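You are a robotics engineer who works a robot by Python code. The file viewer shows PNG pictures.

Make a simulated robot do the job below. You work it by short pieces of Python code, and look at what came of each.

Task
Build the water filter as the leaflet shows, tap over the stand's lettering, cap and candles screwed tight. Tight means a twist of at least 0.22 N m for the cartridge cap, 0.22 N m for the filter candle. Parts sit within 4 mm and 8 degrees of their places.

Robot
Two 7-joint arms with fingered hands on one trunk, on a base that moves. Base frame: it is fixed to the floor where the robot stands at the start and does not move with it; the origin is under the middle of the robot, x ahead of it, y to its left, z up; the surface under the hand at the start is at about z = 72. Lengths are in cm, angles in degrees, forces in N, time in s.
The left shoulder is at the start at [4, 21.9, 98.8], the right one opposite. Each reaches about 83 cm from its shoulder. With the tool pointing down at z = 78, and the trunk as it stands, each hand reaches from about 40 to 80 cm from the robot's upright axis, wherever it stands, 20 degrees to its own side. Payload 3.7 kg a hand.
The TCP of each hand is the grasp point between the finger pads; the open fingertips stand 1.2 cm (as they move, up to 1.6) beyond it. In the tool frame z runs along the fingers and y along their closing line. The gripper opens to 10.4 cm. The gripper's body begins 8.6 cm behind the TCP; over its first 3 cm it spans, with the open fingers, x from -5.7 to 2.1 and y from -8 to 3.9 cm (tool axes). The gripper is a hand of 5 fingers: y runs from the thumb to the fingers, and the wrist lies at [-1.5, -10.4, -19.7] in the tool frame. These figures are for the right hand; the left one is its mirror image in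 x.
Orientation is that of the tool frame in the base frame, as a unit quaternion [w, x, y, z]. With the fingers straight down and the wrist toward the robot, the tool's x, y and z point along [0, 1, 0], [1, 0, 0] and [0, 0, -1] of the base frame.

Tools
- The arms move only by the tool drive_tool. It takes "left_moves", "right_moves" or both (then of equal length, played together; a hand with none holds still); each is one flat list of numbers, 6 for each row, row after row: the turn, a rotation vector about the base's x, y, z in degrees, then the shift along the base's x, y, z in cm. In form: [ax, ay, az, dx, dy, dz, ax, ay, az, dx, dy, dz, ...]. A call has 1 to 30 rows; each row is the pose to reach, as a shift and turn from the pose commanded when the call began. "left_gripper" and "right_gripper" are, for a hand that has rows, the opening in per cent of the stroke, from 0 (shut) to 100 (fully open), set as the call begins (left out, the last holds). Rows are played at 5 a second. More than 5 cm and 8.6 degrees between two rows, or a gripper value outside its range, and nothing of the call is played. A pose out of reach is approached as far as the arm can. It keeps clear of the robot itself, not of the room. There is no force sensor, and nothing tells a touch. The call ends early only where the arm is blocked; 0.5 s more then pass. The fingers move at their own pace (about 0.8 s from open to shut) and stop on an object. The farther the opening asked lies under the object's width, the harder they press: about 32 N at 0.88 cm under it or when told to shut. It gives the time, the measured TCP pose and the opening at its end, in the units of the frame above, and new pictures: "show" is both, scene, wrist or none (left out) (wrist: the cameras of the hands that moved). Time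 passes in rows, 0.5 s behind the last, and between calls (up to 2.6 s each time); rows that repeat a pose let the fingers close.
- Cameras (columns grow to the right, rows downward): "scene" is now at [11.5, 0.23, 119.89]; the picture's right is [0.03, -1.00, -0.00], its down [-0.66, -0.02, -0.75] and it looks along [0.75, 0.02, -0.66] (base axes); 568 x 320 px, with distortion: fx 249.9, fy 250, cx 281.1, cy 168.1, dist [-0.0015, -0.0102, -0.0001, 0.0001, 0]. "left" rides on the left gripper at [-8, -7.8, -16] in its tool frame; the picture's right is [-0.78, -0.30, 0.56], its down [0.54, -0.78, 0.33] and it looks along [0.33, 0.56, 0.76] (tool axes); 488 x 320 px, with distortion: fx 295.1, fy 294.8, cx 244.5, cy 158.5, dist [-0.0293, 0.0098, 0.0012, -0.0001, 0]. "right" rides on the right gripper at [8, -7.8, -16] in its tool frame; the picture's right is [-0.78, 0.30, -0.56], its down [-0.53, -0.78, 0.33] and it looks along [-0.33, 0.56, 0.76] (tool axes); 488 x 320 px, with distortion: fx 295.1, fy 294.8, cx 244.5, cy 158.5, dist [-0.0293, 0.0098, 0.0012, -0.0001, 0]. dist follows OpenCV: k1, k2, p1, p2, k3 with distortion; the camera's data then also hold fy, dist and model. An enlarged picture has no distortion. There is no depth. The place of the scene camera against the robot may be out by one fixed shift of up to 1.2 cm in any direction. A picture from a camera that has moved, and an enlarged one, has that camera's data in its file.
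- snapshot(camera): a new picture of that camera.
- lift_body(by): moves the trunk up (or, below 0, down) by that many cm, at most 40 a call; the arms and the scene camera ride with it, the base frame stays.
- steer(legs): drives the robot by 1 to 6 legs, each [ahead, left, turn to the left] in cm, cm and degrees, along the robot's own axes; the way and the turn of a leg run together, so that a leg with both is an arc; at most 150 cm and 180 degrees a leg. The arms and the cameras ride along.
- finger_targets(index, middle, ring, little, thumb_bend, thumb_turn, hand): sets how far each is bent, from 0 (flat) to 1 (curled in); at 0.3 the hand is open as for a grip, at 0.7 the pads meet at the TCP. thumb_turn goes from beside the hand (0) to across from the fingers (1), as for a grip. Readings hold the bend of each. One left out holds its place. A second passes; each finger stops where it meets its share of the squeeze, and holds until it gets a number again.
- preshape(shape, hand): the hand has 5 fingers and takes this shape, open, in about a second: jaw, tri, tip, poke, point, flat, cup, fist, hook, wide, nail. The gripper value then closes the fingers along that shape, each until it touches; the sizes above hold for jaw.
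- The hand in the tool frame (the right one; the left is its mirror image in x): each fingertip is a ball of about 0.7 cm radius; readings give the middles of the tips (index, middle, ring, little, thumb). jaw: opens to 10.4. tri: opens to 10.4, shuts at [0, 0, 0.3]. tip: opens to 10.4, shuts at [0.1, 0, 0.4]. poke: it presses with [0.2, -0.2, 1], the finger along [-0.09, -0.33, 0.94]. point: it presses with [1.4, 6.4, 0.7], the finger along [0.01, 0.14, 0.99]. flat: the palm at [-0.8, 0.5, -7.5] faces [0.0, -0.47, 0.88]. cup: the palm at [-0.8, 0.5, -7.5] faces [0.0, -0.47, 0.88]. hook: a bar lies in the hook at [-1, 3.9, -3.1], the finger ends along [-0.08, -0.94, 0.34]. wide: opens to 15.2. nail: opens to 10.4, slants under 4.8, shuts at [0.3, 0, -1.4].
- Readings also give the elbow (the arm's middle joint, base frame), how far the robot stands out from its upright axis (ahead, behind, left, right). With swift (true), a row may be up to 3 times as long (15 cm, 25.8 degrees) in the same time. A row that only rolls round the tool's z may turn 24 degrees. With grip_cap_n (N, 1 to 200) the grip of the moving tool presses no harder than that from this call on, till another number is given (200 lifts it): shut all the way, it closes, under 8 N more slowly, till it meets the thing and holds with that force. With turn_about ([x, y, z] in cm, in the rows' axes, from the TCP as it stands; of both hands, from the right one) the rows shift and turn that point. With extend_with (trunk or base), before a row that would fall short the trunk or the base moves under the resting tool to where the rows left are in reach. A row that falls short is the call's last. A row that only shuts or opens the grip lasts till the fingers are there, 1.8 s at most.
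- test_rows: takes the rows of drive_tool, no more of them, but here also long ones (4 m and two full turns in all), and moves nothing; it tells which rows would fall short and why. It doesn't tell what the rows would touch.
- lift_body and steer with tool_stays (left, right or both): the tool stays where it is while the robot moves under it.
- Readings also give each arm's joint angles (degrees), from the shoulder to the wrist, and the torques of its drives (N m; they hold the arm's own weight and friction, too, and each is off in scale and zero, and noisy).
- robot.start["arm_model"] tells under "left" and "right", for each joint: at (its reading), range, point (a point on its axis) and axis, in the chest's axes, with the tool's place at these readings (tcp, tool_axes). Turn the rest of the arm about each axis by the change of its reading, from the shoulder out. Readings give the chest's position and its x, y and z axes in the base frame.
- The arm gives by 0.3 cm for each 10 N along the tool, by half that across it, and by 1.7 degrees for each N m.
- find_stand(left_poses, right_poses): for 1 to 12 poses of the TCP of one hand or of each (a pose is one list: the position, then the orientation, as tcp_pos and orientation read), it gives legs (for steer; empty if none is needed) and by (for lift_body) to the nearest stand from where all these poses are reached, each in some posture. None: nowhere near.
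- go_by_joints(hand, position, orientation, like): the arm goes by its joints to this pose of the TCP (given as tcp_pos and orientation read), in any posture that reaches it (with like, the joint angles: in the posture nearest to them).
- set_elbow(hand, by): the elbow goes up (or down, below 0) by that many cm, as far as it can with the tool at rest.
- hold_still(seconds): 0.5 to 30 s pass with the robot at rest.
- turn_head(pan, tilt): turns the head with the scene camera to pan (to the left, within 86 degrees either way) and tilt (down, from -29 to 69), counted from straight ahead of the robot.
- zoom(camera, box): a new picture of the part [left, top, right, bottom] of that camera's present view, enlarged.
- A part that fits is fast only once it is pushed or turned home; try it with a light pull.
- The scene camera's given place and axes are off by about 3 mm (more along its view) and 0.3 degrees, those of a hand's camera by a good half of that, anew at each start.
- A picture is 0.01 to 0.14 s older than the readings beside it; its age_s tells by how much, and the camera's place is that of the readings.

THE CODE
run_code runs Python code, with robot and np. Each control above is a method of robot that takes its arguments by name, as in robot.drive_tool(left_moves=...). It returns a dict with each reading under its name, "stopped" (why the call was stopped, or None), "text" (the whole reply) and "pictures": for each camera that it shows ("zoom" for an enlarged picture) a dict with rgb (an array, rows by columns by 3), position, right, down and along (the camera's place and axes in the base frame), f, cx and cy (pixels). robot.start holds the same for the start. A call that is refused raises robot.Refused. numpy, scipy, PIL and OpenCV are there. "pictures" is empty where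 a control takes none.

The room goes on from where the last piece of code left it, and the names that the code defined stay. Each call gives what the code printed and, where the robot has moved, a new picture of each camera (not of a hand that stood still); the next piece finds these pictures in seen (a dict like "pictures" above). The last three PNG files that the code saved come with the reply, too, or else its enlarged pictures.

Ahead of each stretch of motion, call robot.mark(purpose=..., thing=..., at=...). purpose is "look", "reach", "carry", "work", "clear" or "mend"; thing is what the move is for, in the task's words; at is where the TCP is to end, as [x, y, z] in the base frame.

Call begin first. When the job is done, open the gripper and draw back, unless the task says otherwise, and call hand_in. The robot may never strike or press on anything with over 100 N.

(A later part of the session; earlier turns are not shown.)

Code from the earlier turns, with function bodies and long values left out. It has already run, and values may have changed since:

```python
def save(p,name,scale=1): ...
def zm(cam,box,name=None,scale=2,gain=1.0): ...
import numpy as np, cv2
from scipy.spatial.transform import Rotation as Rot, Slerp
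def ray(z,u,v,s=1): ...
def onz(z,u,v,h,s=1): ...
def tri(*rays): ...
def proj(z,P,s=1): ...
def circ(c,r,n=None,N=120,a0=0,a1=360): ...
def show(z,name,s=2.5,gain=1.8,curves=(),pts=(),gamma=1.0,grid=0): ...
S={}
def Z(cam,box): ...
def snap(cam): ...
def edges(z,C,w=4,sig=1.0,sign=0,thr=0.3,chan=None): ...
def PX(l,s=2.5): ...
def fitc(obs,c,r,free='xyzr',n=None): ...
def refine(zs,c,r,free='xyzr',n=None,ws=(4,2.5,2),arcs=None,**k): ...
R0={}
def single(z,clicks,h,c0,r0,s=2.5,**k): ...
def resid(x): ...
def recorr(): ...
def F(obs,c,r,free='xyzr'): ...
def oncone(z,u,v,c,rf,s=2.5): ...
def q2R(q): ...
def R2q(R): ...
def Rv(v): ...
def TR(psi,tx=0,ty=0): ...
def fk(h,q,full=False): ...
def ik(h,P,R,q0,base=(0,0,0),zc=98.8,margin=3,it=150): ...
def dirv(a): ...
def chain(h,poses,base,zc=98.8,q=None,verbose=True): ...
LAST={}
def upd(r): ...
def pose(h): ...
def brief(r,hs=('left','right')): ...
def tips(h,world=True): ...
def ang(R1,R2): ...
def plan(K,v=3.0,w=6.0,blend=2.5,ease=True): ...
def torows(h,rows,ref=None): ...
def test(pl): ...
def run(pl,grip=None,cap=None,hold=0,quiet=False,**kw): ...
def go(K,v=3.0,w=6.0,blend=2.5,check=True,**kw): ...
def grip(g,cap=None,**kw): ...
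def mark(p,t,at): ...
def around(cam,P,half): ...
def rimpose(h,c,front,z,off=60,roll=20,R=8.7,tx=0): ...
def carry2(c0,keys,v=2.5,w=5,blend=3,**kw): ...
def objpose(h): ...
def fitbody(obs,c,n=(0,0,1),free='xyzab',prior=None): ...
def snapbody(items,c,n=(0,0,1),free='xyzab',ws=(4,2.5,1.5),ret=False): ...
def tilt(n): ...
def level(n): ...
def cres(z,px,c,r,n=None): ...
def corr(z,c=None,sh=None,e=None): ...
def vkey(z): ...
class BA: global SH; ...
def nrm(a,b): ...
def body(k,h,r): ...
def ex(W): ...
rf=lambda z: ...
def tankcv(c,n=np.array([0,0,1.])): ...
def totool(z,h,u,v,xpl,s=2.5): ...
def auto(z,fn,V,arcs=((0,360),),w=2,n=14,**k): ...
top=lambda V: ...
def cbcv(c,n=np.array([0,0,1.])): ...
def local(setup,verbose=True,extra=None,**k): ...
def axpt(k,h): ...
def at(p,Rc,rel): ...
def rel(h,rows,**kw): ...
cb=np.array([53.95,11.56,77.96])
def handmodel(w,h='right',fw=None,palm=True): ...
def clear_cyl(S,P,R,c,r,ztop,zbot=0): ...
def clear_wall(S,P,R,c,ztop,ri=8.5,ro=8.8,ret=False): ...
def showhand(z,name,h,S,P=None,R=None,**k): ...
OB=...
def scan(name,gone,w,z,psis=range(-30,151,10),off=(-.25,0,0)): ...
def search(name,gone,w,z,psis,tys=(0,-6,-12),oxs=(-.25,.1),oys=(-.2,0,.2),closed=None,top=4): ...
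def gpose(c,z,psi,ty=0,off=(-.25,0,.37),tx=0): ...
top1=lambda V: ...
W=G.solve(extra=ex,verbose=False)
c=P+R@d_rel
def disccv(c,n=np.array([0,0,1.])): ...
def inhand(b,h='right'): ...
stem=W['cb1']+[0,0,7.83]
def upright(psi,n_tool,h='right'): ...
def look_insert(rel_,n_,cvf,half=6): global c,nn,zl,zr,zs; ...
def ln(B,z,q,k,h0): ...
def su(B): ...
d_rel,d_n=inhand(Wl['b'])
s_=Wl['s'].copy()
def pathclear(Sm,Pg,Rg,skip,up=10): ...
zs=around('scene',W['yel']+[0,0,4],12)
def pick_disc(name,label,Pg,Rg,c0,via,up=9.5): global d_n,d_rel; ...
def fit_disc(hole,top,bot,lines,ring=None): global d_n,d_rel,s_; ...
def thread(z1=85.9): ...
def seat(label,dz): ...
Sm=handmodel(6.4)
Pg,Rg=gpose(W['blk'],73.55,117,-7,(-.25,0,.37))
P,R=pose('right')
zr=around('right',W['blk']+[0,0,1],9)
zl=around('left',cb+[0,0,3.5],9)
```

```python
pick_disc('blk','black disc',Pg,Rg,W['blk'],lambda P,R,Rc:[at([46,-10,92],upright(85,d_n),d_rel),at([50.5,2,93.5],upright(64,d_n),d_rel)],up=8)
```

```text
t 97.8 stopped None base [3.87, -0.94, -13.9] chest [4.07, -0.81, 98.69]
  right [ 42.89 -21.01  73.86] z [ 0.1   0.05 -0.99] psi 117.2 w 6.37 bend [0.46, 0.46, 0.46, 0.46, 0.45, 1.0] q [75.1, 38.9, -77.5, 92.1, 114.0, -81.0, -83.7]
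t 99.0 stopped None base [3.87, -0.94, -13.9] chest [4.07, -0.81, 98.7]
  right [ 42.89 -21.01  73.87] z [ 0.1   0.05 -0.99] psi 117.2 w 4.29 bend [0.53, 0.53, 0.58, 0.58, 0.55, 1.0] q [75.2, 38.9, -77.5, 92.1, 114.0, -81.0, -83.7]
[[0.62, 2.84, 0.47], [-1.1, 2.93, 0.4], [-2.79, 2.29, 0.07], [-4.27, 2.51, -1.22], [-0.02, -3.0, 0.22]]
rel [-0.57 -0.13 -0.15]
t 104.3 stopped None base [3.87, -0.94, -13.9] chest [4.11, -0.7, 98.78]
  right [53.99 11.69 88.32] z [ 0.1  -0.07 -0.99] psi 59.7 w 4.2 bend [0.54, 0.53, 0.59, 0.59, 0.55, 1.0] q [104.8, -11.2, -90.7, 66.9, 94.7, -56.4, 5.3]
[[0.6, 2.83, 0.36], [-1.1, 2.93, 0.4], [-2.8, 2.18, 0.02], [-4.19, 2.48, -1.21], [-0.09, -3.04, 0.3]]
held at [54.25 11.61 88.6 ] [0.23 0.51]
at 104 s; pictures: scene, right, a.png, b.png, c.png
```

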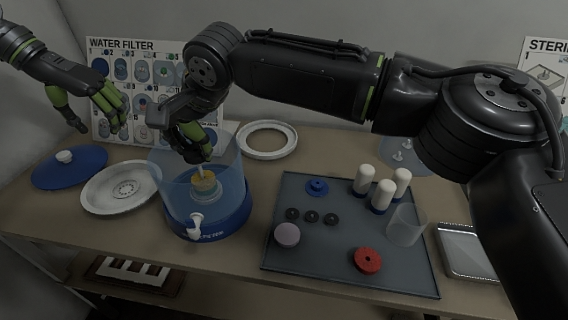

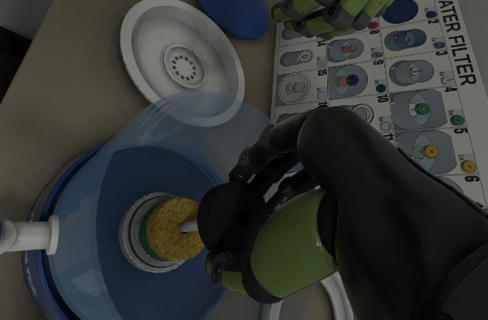

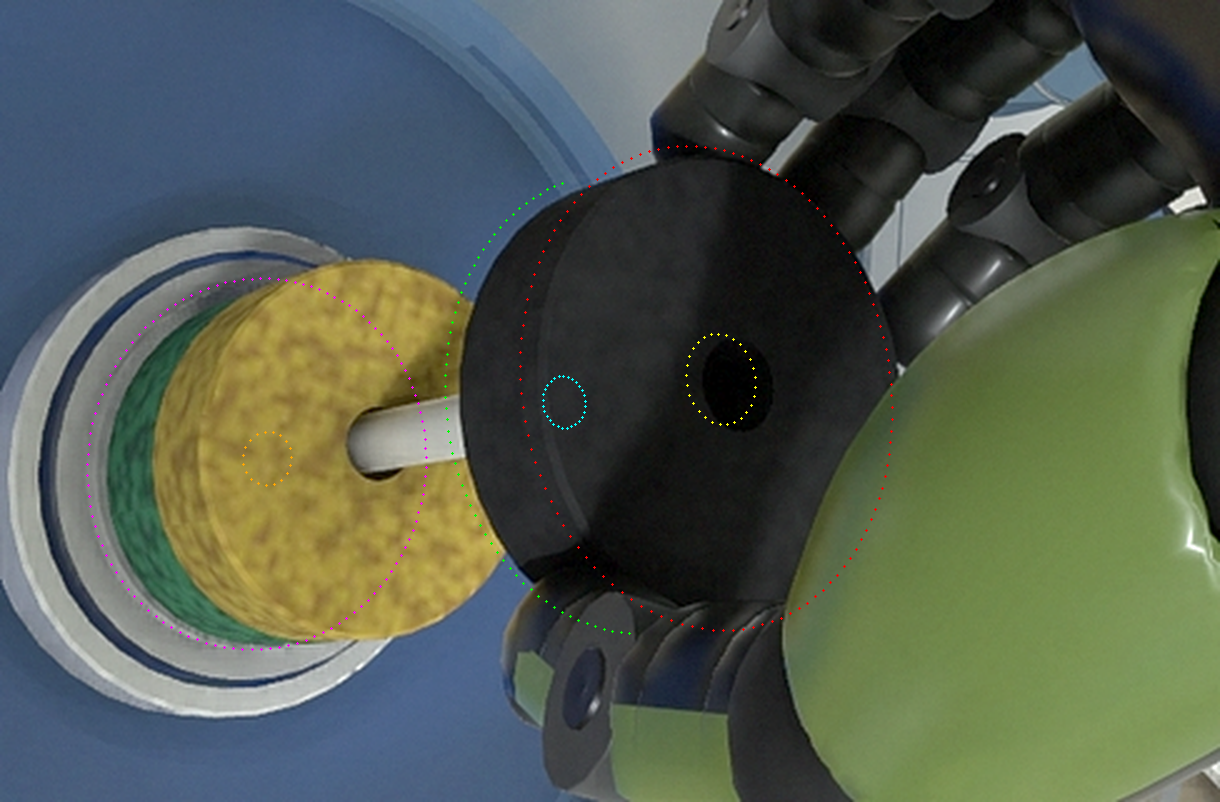

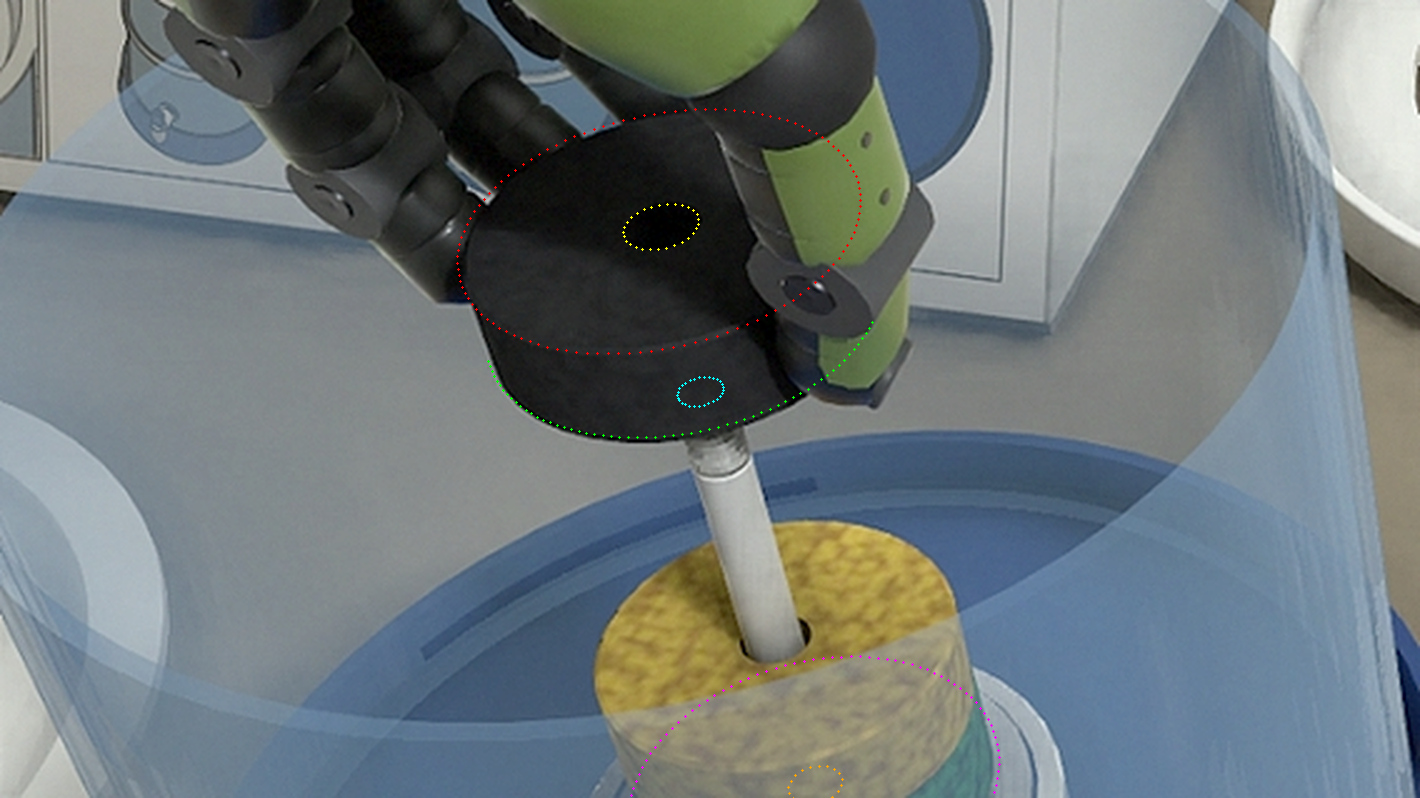

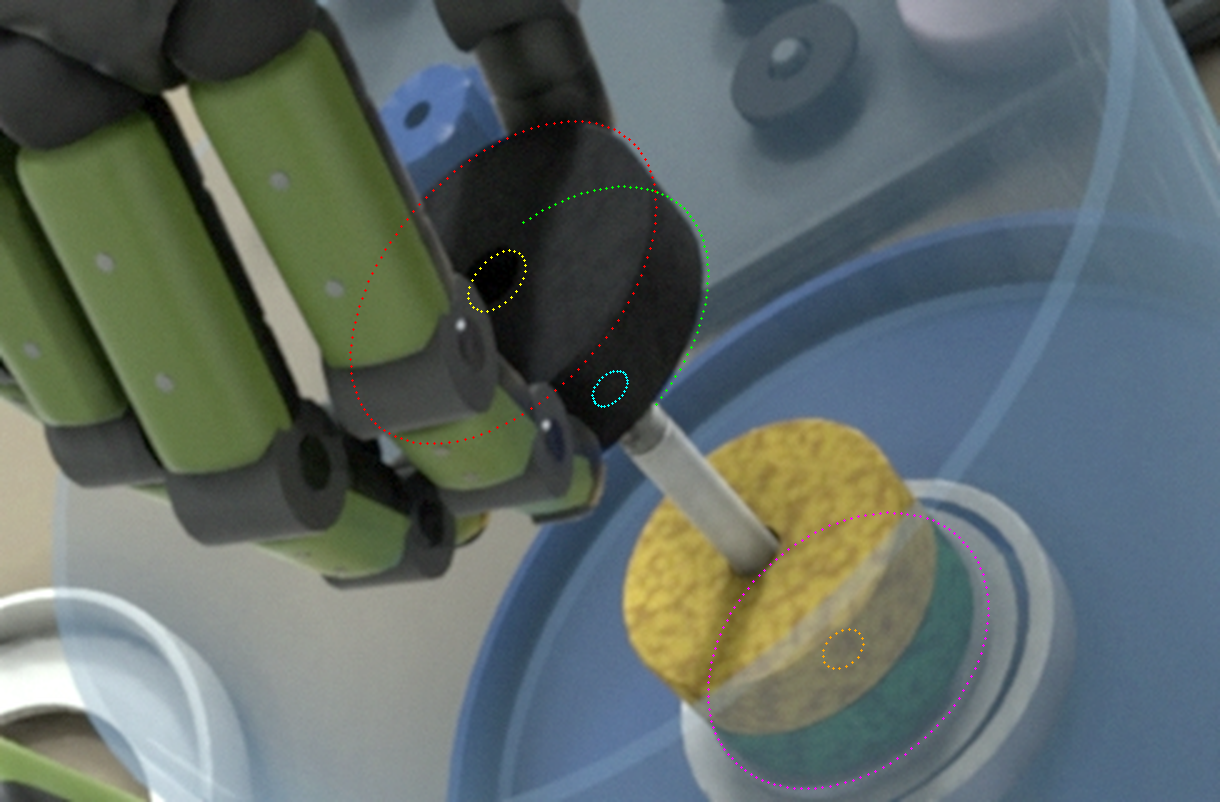

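```python
fit_disc([(738,385),(661,225),(495,276)],
 [[(538,380),(555,260),(610,188),(700,158),(790,190),(860,268),(893,360),(555,480),(585,535)],[(463,262),(500,325),(610,350),(730,326),(510,181),(600,126),(680,110)],[(430,192),(505,142),(580,124)]],
 [[(459,390),(490,265),(480,505),(520,572)],[(500,385),(545,426),(640,443),(760,416)],[(692,232),(702,280),(685,345),(655,400)]],
 [[(450,430),(385,441)],[(724,482),(770,635)],[(654,448),(750,548)]],
 [[(8,475),(66,300),(220,228),(330,246),(66,642),(210,717),(335,682)],[(594,792),(1000,683),(1058,748)],[(920,479),(1010,512),(1052,605),(1010,742),(682,725)]])
thread()
```

```text
[54.33 11.54 88.62  1.09  1.23] [0.03 0.03 0.03 0.27 0.37] [54.11 11.62 78.06] [1.5, 2.0, 2.8]
in tool [-0.4   0.04 -0.25] [-0.12  0.02 -0.99]
offset [ 0.19 -0.11]
t 106.1 stopped None base [3.87, -0.94, -13.9] chest [4.11, -0.7, 98.78]
  right [53.6  11.84 85.74] z [ 0.12 -0.05 -0.99] psi 59.5 w 4.2 bend [0.54, 0.53, 0.59, 0.59, 0.55, 1.0] q [102.4, -9.7, -92.9, 71.2, 90.3, -52.4, 9.0]
[[0.6, 2.83, 0.36], [-1.1, 2.93, 0.4], [-2.8, 2.18, 0.02], [-4.19, 2.48, -1.21], [-0.09, -3.04, 0.3]] [14.63, 2.23, 6.64, -1.31, -0.19, 0.89, -0.04]
at 106 s; pictures: scene, right, a.png
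```

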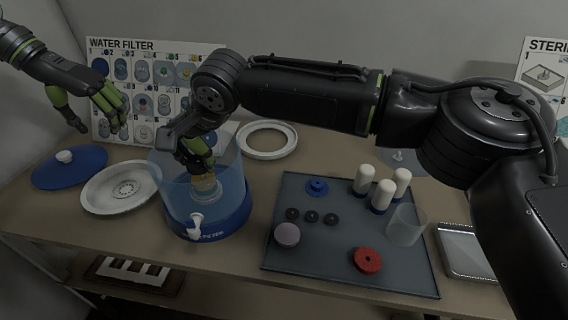

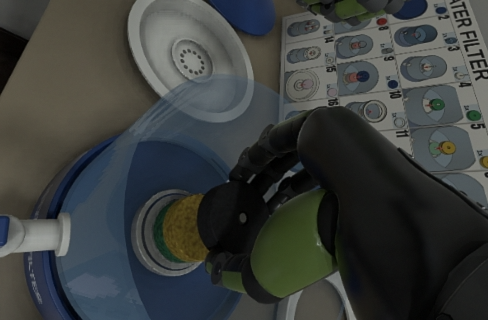

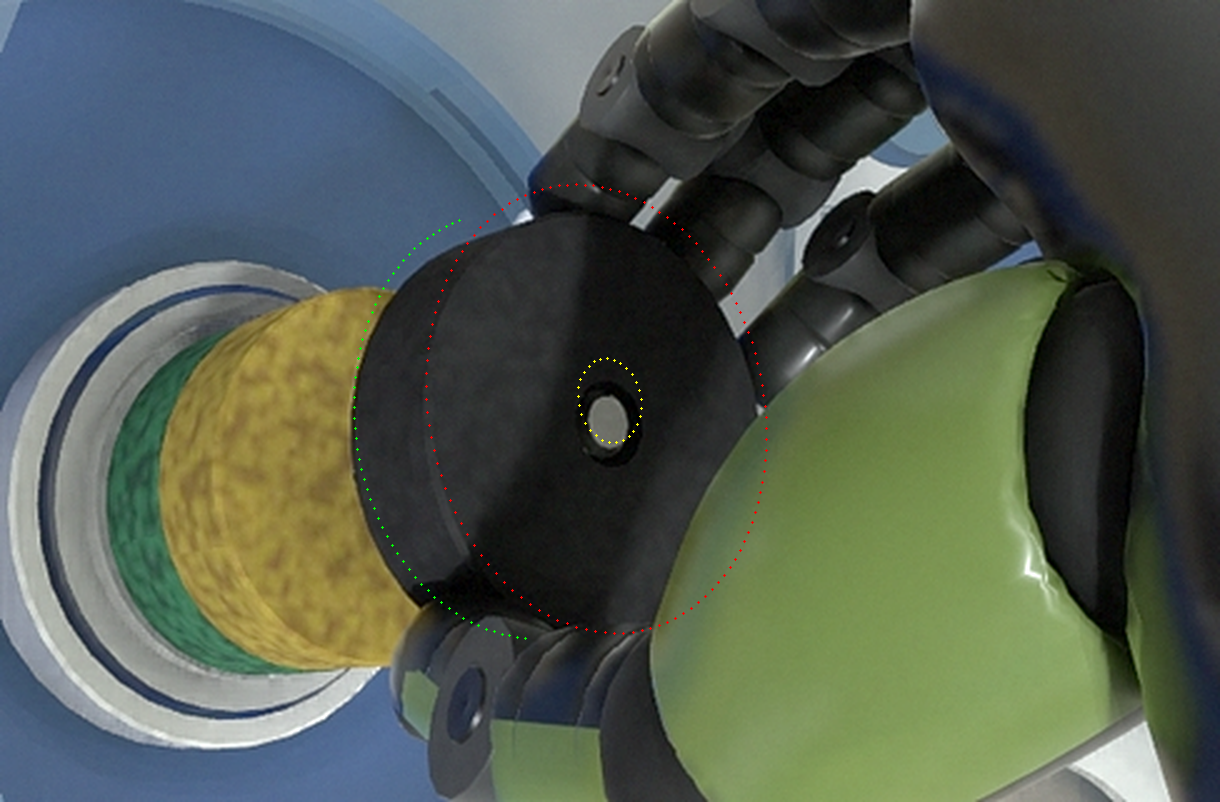

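```python
rr=robot.snapshot(camera='right');print(rr.keys())
MNT={}
for h in('left','right'):
    p=robot.start['pictures'][h];P=np.array(robot.start[h+'_tcp_pos']);R=q2R(robot.start[h+'_orientation'])
    Rc_=np.stack([p['right'],p['down'],p['along']],1);MNT[h]=(R.T@(p['position']-P),R.T@Rc_);print(MNT[h][0])
def campose(h):
    p=robot.snapshot(camera=h)['pictures'][h];Rc_=np.stack([p['right'],p['down'],p['along']],1)
    R=Rot.from_matrix(Rc_@MNT[h][1].T).as_matrix();return p['position']-R@MNT[h][0],R
print(campose('right')[0],pose('right')[0],ang(campose('right')[1],pose('right')[1]))
print(campose('left')[0],pose('left')[0])
OB.pop('blk')
seat('black disc',3.05)
print(campose('right')[0],pose('right')[0])
Pg,Rg=gpose(W['red'],73.55,62,-6,(-.25,0,.37));print(pathclear(Sm,Pg,Rg,['red']))
P,R=pose('right')
mark('reach','red disc',Pg)
r=go({'right':[(P+[0,0,9.5],R),(np.array([47,1,92.3]),R),(Pg+[1,4,10.5],Rg),(Pg+[0,0,6.5],Rg),(Pg+[0,0,3.2],Rg)]},v=[2.6,3,3.4,2.5,2],w=7)
print(campose('right')[0],pose('right')[0])
zr=around('right',W['red']+[0,0,1],9); show(zr,'a.png',curves=disccv(W['red']),gain=1.6,gamma=.8)
zl=around('left',cb+[0,0,3.5],9);show(zl,'c.png',curves=disccv(W['cb1']+[0,0,4.8]),gain=1.6,gamma=.8)
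```

```text
dict_keys(['stopped', 'text', 'taken', 'pictures'])
[ -7.94  -7.6  -15.95]
[  8.    -7.69 -16.13]
[53.57 11.62 85.59] [53.6  11.84 85.74] 0.17519228769009332
[57.94 30.06 92.02] [57.95 29.96 92.07]
t 107.3 stopped None base [3.87, -0.94, -13.9] chest [4.12, -0.71, 98.76]
  right [53.62 11.6  82.6 ] z [ 0.12 -0.05 -0.99] psi 59.5 w 4.2 bend [0.54, 0.53, 0.59, 0.59, 0.55, 1.0] q [97.0, -9.5, -91.9, 72.1, 84.0, -52.6, 10.2]
[[0.6, 2.83, 0.36], [-1.1, 2.93, 0.4], [-2.8, 2.18, 0.02], [-4.19, 2.48, -1.21], [-0.09, -3.04, 0.3]] [15.2, 1.25, 6.76, -0.52, -0.2, 0.9, 0.05]
t 108.5 stopped None base [3.87, -0.94, -13.9] chest [4.11, -0.7, 98.76]
  right [53.62 11.6  82.62] z [ 0.12 -0.05 -0.99] psi 59.5 w 6.45 bend [0.45, 0.45, 0.45, 0.46, 0.45, 0.99] q [97.1, -9.5, -91.9, 72.1, 84.0, -52.5, 10.1]
[53.6  11.68 82.66] [53.62 11.6  82.62]
{'slv': 5.79, 'w3': 3.48}
t 113.2 stopped None base [3.87, -0.94, -13.9] chest [3.98, -0.74, 98.37]
  right [ 36.75 -20.53  77.11] z [ 0.1  -0.05 -0.99] psi 62.0 w 6.49 bend [0.45, 0.45, 0.45, 0.46, 0.45, 0.99] q [90.4, 59.3, -94.0, 130.1, 85.4, -49.5, -6.1]
[ 36.76 -20.59  77.01] [ 36.75 -20.53  77.11]
at 113 s; pictures: scene, right, a.png, c.png
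```

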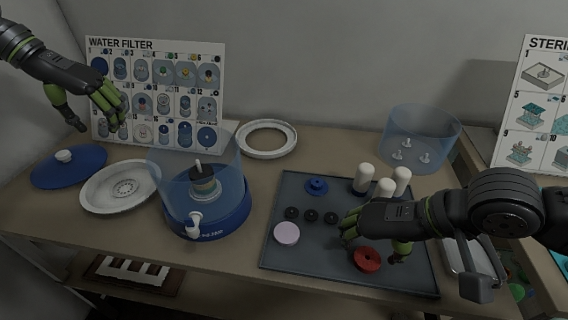

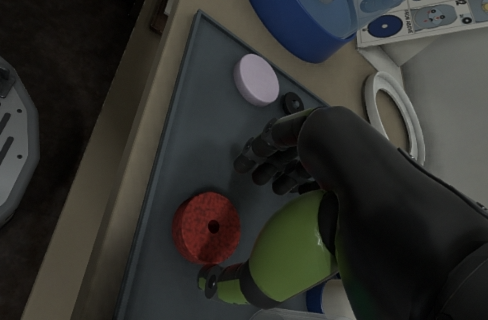

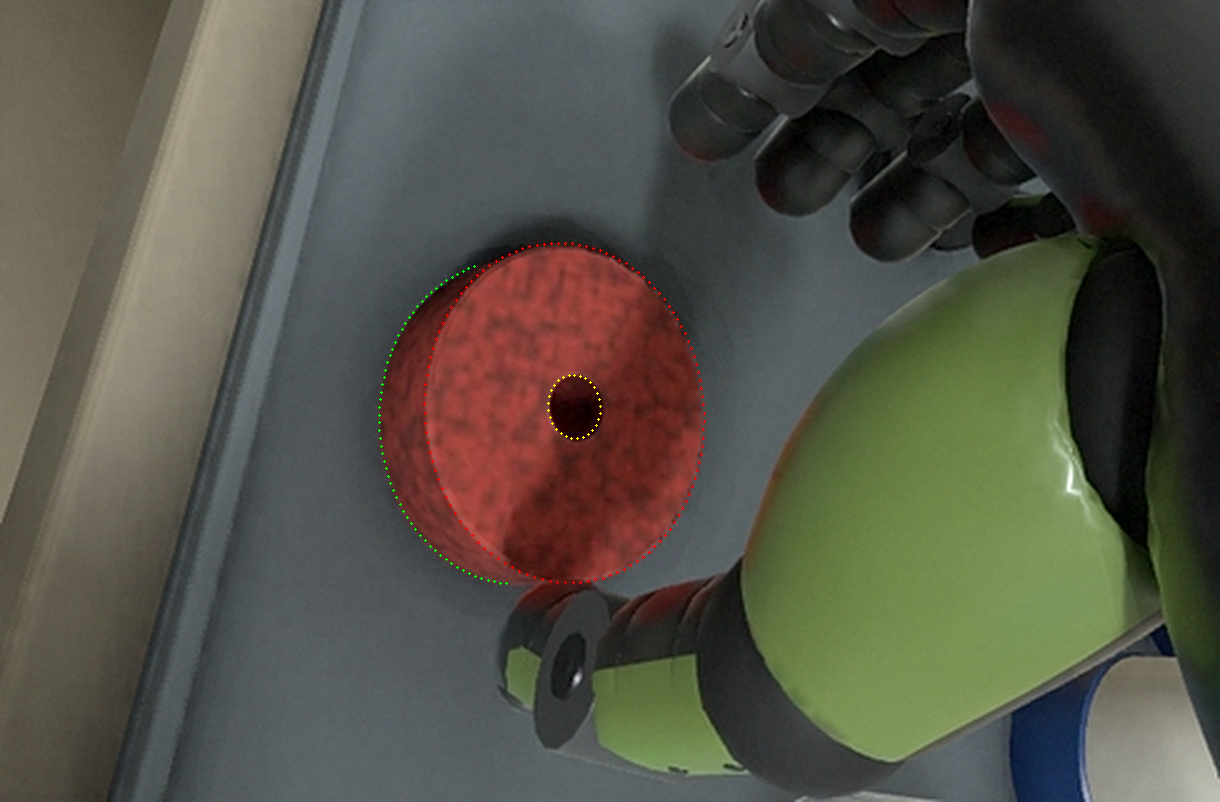

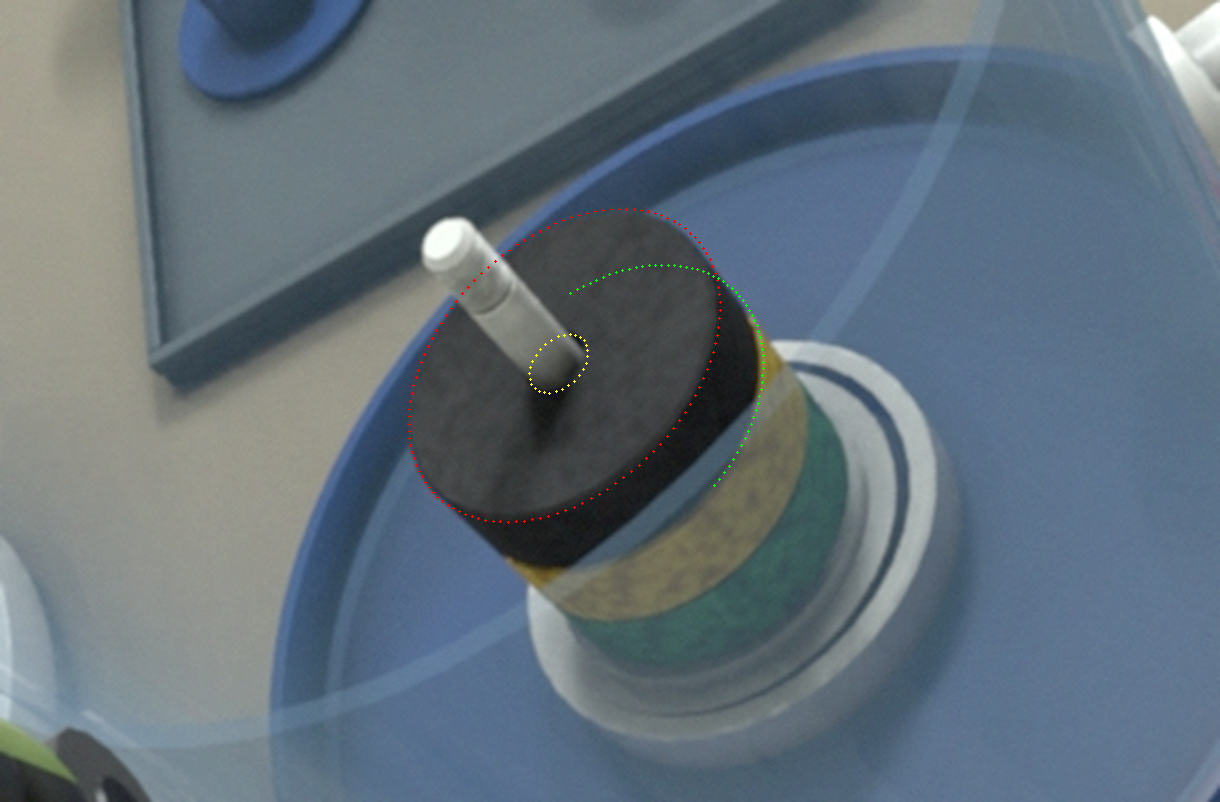

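```python
def settle(h):
    P,R=campose(h);LAST[h+'_tcp_pos']=list(P);LAST[h+'_orientation']=R2q(R);return P,R
MNT['right']=(np.array([8.0,-7.76,-16.05]),MNT['right'][1]);MNT['left']=(np.array([-7.97,-7.7,-16.0]),MNT['left'][1])
print(settle('right')[0],Pg)
mark('reach','red disc',Pg)
go({'right':[(Pg+[0,0,1.8],Rg),(Pg,Rg)]},v=1.0,blend=1.5)
def grip_carry_disc(label,c0,via,up):
    global d_rel,d_n
    grip({'right':35},cap=12); print(LAST['right_fingertips'])
    assert 3.7<LAST['right_gripper_width']<5.2
    P,R=pose('right'); d_rel=R.T@(c0-P); d_n=R.T@np.array([0,0,1.]);print('rel',d_rel)
    d_rel=np.array([-.45,.04,d_rel[2]-.1])
    Rc=upright(60,d_n)
    K=[(P+[0,0,2],R),(P+[0,0,up],R)]+via(P,R,Rc)+[at([stem[0],stem[1],93.5],Rc,d_rel),at([stem[0],stem[1],91],Rc,d_rel),at([stem[0],stem[1],88.6],Rc,d_rel)]
    mark('carry',label,K[-1][0]-[0,0,4])
    go({'right':K},v=[1.2,2.5]+[3.2]*(len(K)-5)+[2.6,1.8,1.2]);print(LAST['right_fingertips'])
    look_insert(d_rel,d_n,disccv)
grip_carry_disc('red disc',W['red'],lambda P,R,Rc:[at([43,-8,91],Rc,d_rel),at([49.5,2,93.5],Rc,d_rel)],5)
```

```text
[ 36.78 -20.52  77.09] [ 36.78 -20.79  73.89]
t 114.4 stopped None base [3.87, -0.94, -13.9] chest [3.98, -0.74, 98.37]
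  right [ 36.8  -20.9   73.98] z [ 0.1  -0.05 -0.99] psi 62.3 w 6.49 bend [0.45, 0.45, 0.45, 0.46, 0.45, 0.99] q [86.1, 59.4, -95.9, 128.9, 81.2, -46.5, -7.8]
t 115.5 stopped None base [3.87, -0.94, -13.9] chest [3.98, -0.74, 98.37]
  right [ 36.8  -20.92  74.  ] z [ 0.1  -0.05 -0.99] psi 62.3 w 4.28 bend [0.52, 0.52, 0.57, 0.57, 0.54, 1.0] q [86.1, 59.4, -95.9, 129.0, 81.2, -46.5, -7.8]
[[0.63, 3.0, 0.43], [-1.08, 2.99, 0.36], [-2.78, 2.42, 0.06], [-4.25, 2.59, -1.23], [0.03, -2.9, 0.29]]
rel [-0.21  0.11 -0.06]
t 120.4 stopped None base [3.87, -0.94, -13.9] chest [4.15, -0.68, 98.68]
  right [53.78 11.88 88.45] z [ 0.09 -0.05 -0.99] psi 59.8 w 4.27 bend [0.53, 0.53, 0.58, 0.58, 0.55, 1.0] q [103.0, -11.0, -88.4, 66.9, 93.2, -57.5, 5.0]
[[0.71, 2.89, 0.41], [-1.08, 2.99, 0.36], [-2.82, 2.31, 0.1], [-4.25, 2.59, -1.23], [-0.14, -2.9, 0.37]]
held at [54.17 11.7  88.66] [ 0.18 -0.06]
at 120 s; pictures: scene, right, a.png, b.png, c.png
```

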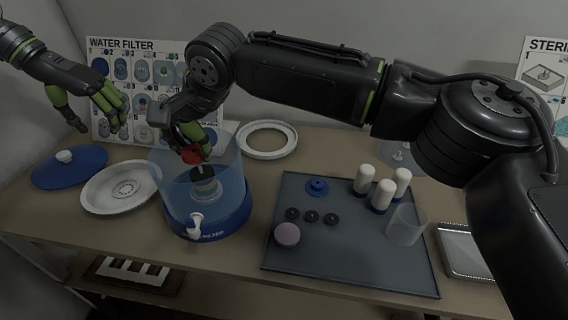

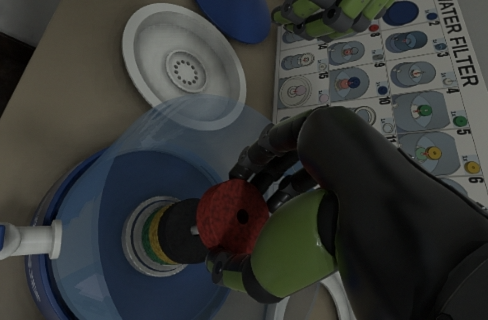

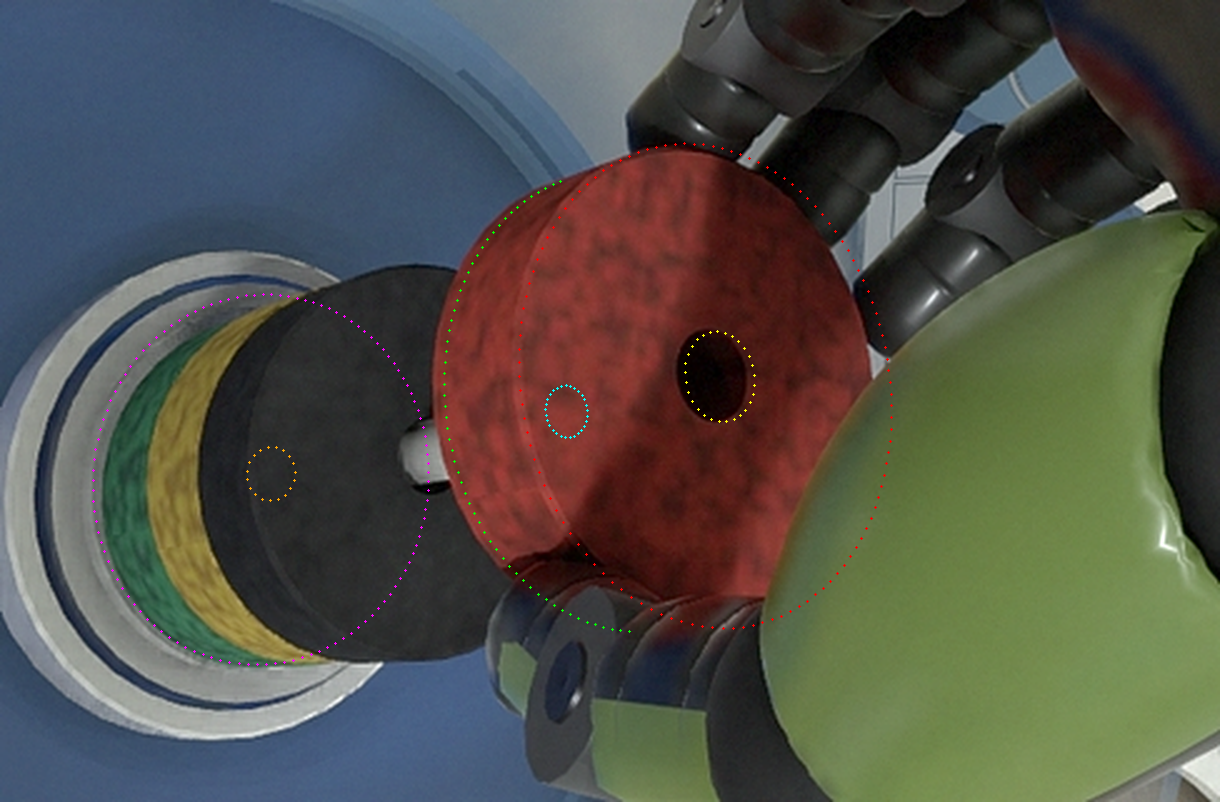

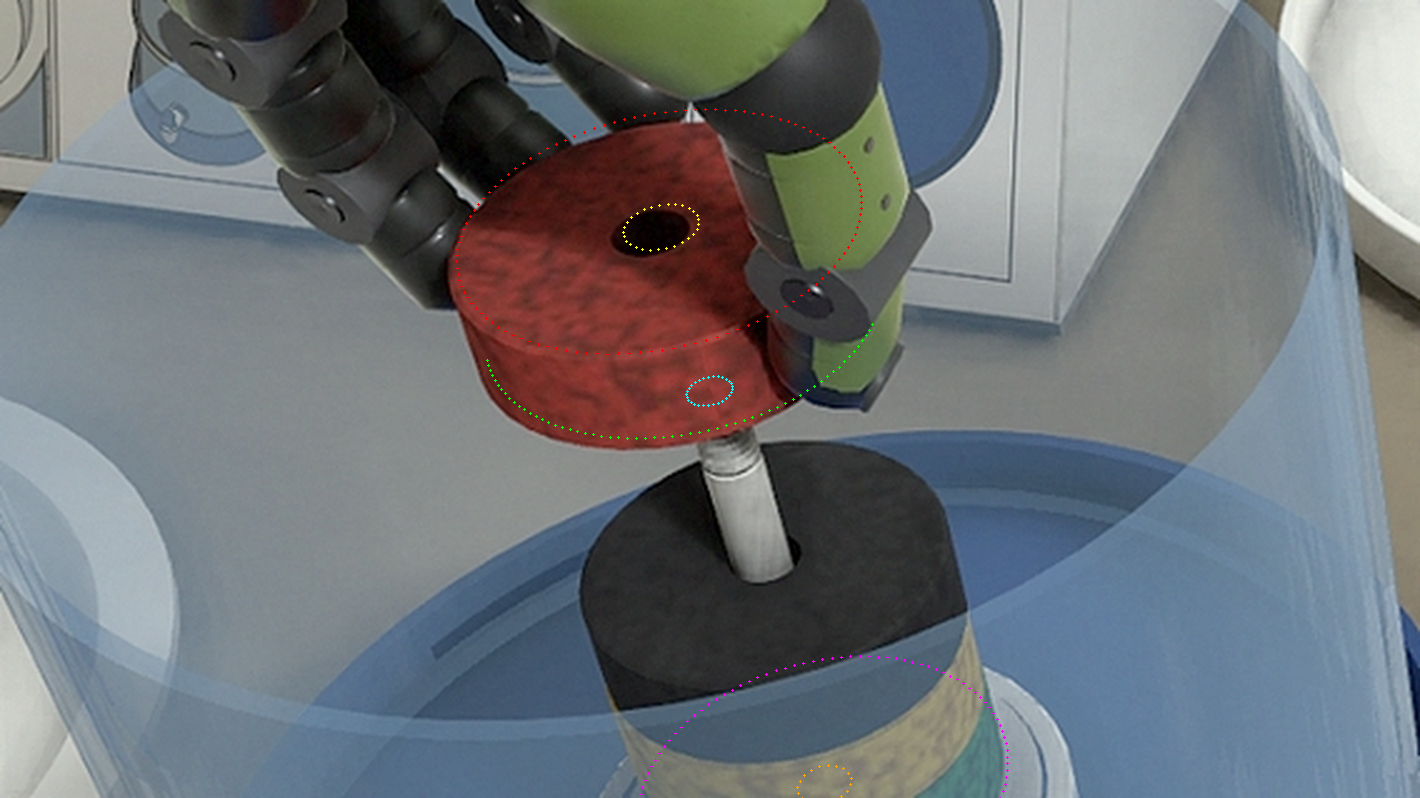

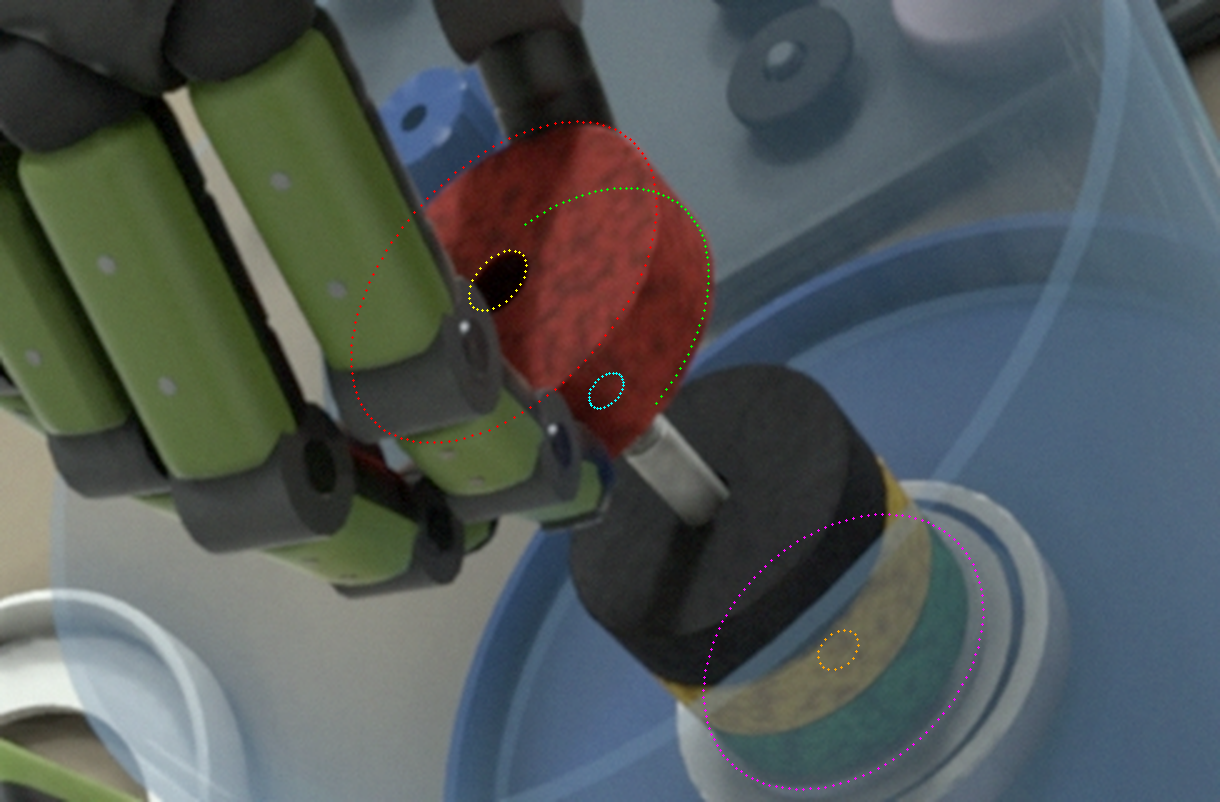

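```python
fit_disc([(712,375),(651,233),(498,281)],
 [[(514,370),(532,250),(585,180),(680,150),(765,180),(838,260),(868,360),(530,470),(562,525)],[(448,275),(485,335),(600,360),(720,337),(495,197),(590,140),(680,122)],[(428,205),(505,147),(585,124),(635,148),(657,210),(625,300),(570,372)]],
 [[(433,380),(462,262),(455,495),(500,565)],[(488,392),(535,433),(630,449),(750,422)],[(703,232),(716,282),(698,350),(665,408)]],
 [[(425,452)],[(734,482),(762,560)],[(652,448),(700,502)]],
 [[(5,495),(64,322),(220,250),(330,273),(64,665),(205,740),(335,705)],[(604,792),(1010,683),(1068,748)],[(915,481),(1005,514),(1047,605),(1005,744),(678,727)]])
thread(85.5)
```

```text
[54.11 11.78 88.63  1.86  0.53] [0.03 0.03 0.03 0.25 0.33] [54.08 11.6  78.06] [1.3, 1.7, 2.1]
in tool [-0.35  0.08 -0.14] [-0.13  0.03 -0.99]
offset [-0.01  0.17]
t 122.1 stopped None base [3.87, -0.94, -13.9] chest [4.16, -0.69, 98.68]
  right [53.79 11.69 85.07] z [ 0.12 -0.05 -0.99] psi 59.9 w 4.28 bend [0.53, 0.53, 0.58, 0.58, 0.55, 1.0] q [100.4, -9.6, -91.3, 71.2, 88.0, -53.3, 8.7]
[[0.71, 2.89, 0.41], [-1.05, 2.85, 0.43], [-2.82, 2.31, 0.1], [-4.25, 2.59, -1.23], [-0.06, -2.9, 0.3]] [15.15, 1.73, 6.97, -0.91, -0.15, 0.88, 0.05]
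at 122 s; pictures: scene, right, a.png
```

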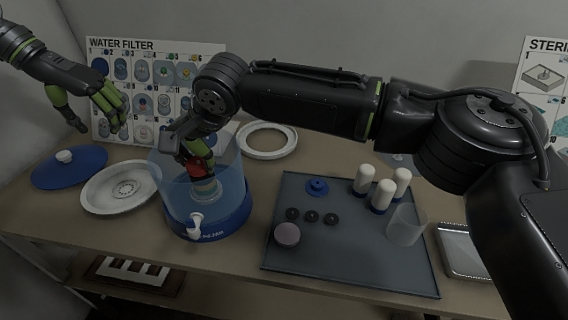

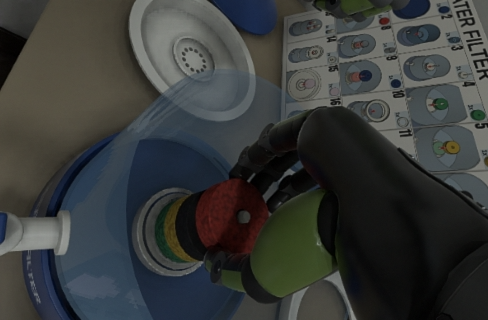

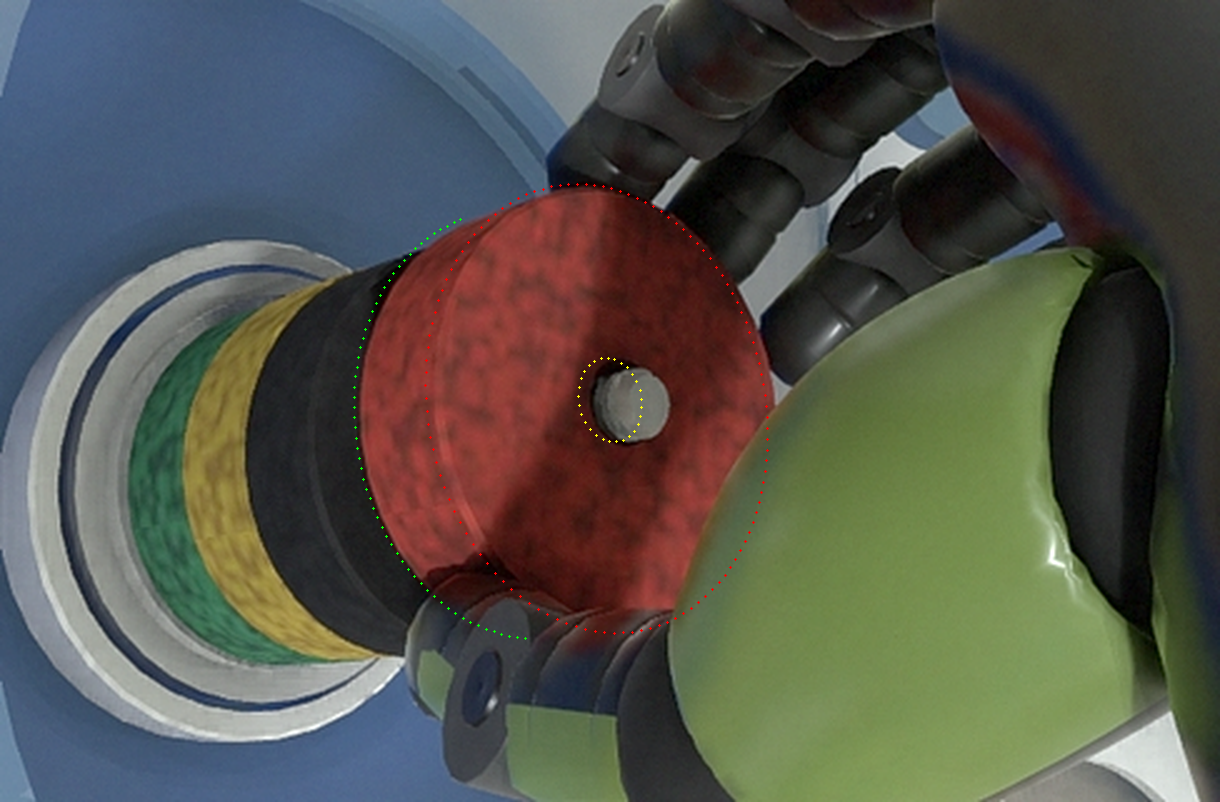

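```python
OB.pop('red')
sl0=F([(corr(S['t3']),[(803,85),(840,33),(890,22),(1030,75),(1117,185),(1085,235),(1030,248),(880,195)]),(corr(R0['b']),[(815,490),(860,372),(965,324),(1060,370),(1093,470),(1040,580),(940,612),(840,570)])],[42.7,-30.5,79.6],3);print(sl0)
Sm=np.vstack([handmodel(7.4),handmodel(5.4,fw=[5.4,5.4,4,4],palm=False)])
for psi in(80,90,100,110):
  for ty in(0,-6):
    Pg,Rg=gpose(sl0[0],78.0,psi,ty,(-.35,0,.37));print(psi,ty,pathclear(Sm,Pg,Rg,['slv']))
seat('red disc',0.8)
Pg,Rg=gpose(sl0[0],78.0,98,-5,(-.35,0,.37))
P,R=pose('right')
mark('reach','sleeve',Pg)
r=go({'right':[(P+[0,0,8],R),(np.array([48,1,92.3]),TR(64,0,-6)),(Pg+[0,3,10],TR(93,0,-5)),(Pg+[0,0,7.5],Rg),(Pg+[0,0,4],Rg)]},v=[2.6,3,3.4,2.2,2],w=7,grip={'right':71})
settle('right')
def slcv(c,n=np.array([0,0,1.])): return [circ(c,3.05,n),circ(c-7.05*n,3.05,n),circ(c,2.8,n)]
zr=around('right',sl0[0]-[0,0,2],9); show(zr,'a.png',curves=slcv(sl0[0]),gain=1.6,gamma=.8)
zs=around('scene',cb+[0,0,3.5],9);show(zs,'b.png',curves=disccv(W['cb1']+[0,0,6.4]),gain=1.6,gamma=.8)
zl=around('left',cb+[0,0,3.5],9);show(zl,'c.png',curves=disccv(W['cb1']+[0,0,6.4]),gain=1.6,gamma=.8)
```

```text
(array([ 42.86, -30.46,  79.61]), np.float64(2.9941962074987782), 0.409418200380117)
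80 0 {'k1': 4.51, 'k2': -0.38, 'k3': 4.47}
80 -6 {'k1': 4.82, 'k2': -0.06, 'k3': 4.65}
90 0 {'k1': 5.29, 'k2': 0.27, 'k3': 5.24}
90 -6 {'k1': 5.67, 'k2': 0.46, 'k3': 5.39}
100 0 {'k1': 6.06, 'k2': 0.87, 'k3': 6.05}
100 -6 {'k1': 6.41, 'k2': 1.04, 'k3': 6.18}
110 0 {'k1': 6.73, 'k2': 1.61, 'k3': 6.23}
110 -6 {'k1': 6.92, 'k2': 1.77, 'k3': 6.43}
t 123.1 stopped None base [3.87, -0.94, -13.9] chest [4.15, -0.69, 98.68]
  right [53.62 11.7  84.43] z [ 0.12 -0.05 -0.99] psi 59.9 w 4.28 bend [0.53, 0.53, 0.58, 0.58, 0.55, 1.0] q [99.7, -9.6, -91.9, 71.6, 87.1, -52.7, 9.2]
[[0.71, 2.89, 0.41], [-1.05, 2.85, 0.43], [-2.82, 2.31, 0.1], [-4.25, 2.59, -1.23], [-0.06, -2.9, 0.3]] [14.77, 1.62, 6.57, -0.88, -0.21, 0.91, -0.03]
t 124.1 stopped None base [3.87, -0.94, -13.9] chest [4.15, -0.69, 98.68]
  right [53.64 11.68 84.42] z [ 0.12 -0.05 -0.99] psi 59.9 w 6.3 bend [0.45, 0.45, 0.46, 0.46, 0.47, 1.0] q [99.6, -9.6, -91.9, 71.6, 87.1, -52.6, 9.1]
t 128.9 stopped None base [3.87, -0.94, -13.9] chest [4.03, -1.02, 98.88]
  right [ 42.54 -30.58  82.26] z [ 0.08  0.02 -1.  ] psi 98.3 w 7.32 bend [0.42, 0.42, 0.42, 0.44, 0.42, 0.99] q [83.1, 52.3, -74.5, 92.1, 120.5, -84.6, -73.3]
at 129 s; pictures: scene, right, a.png, b.png, c.png
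```

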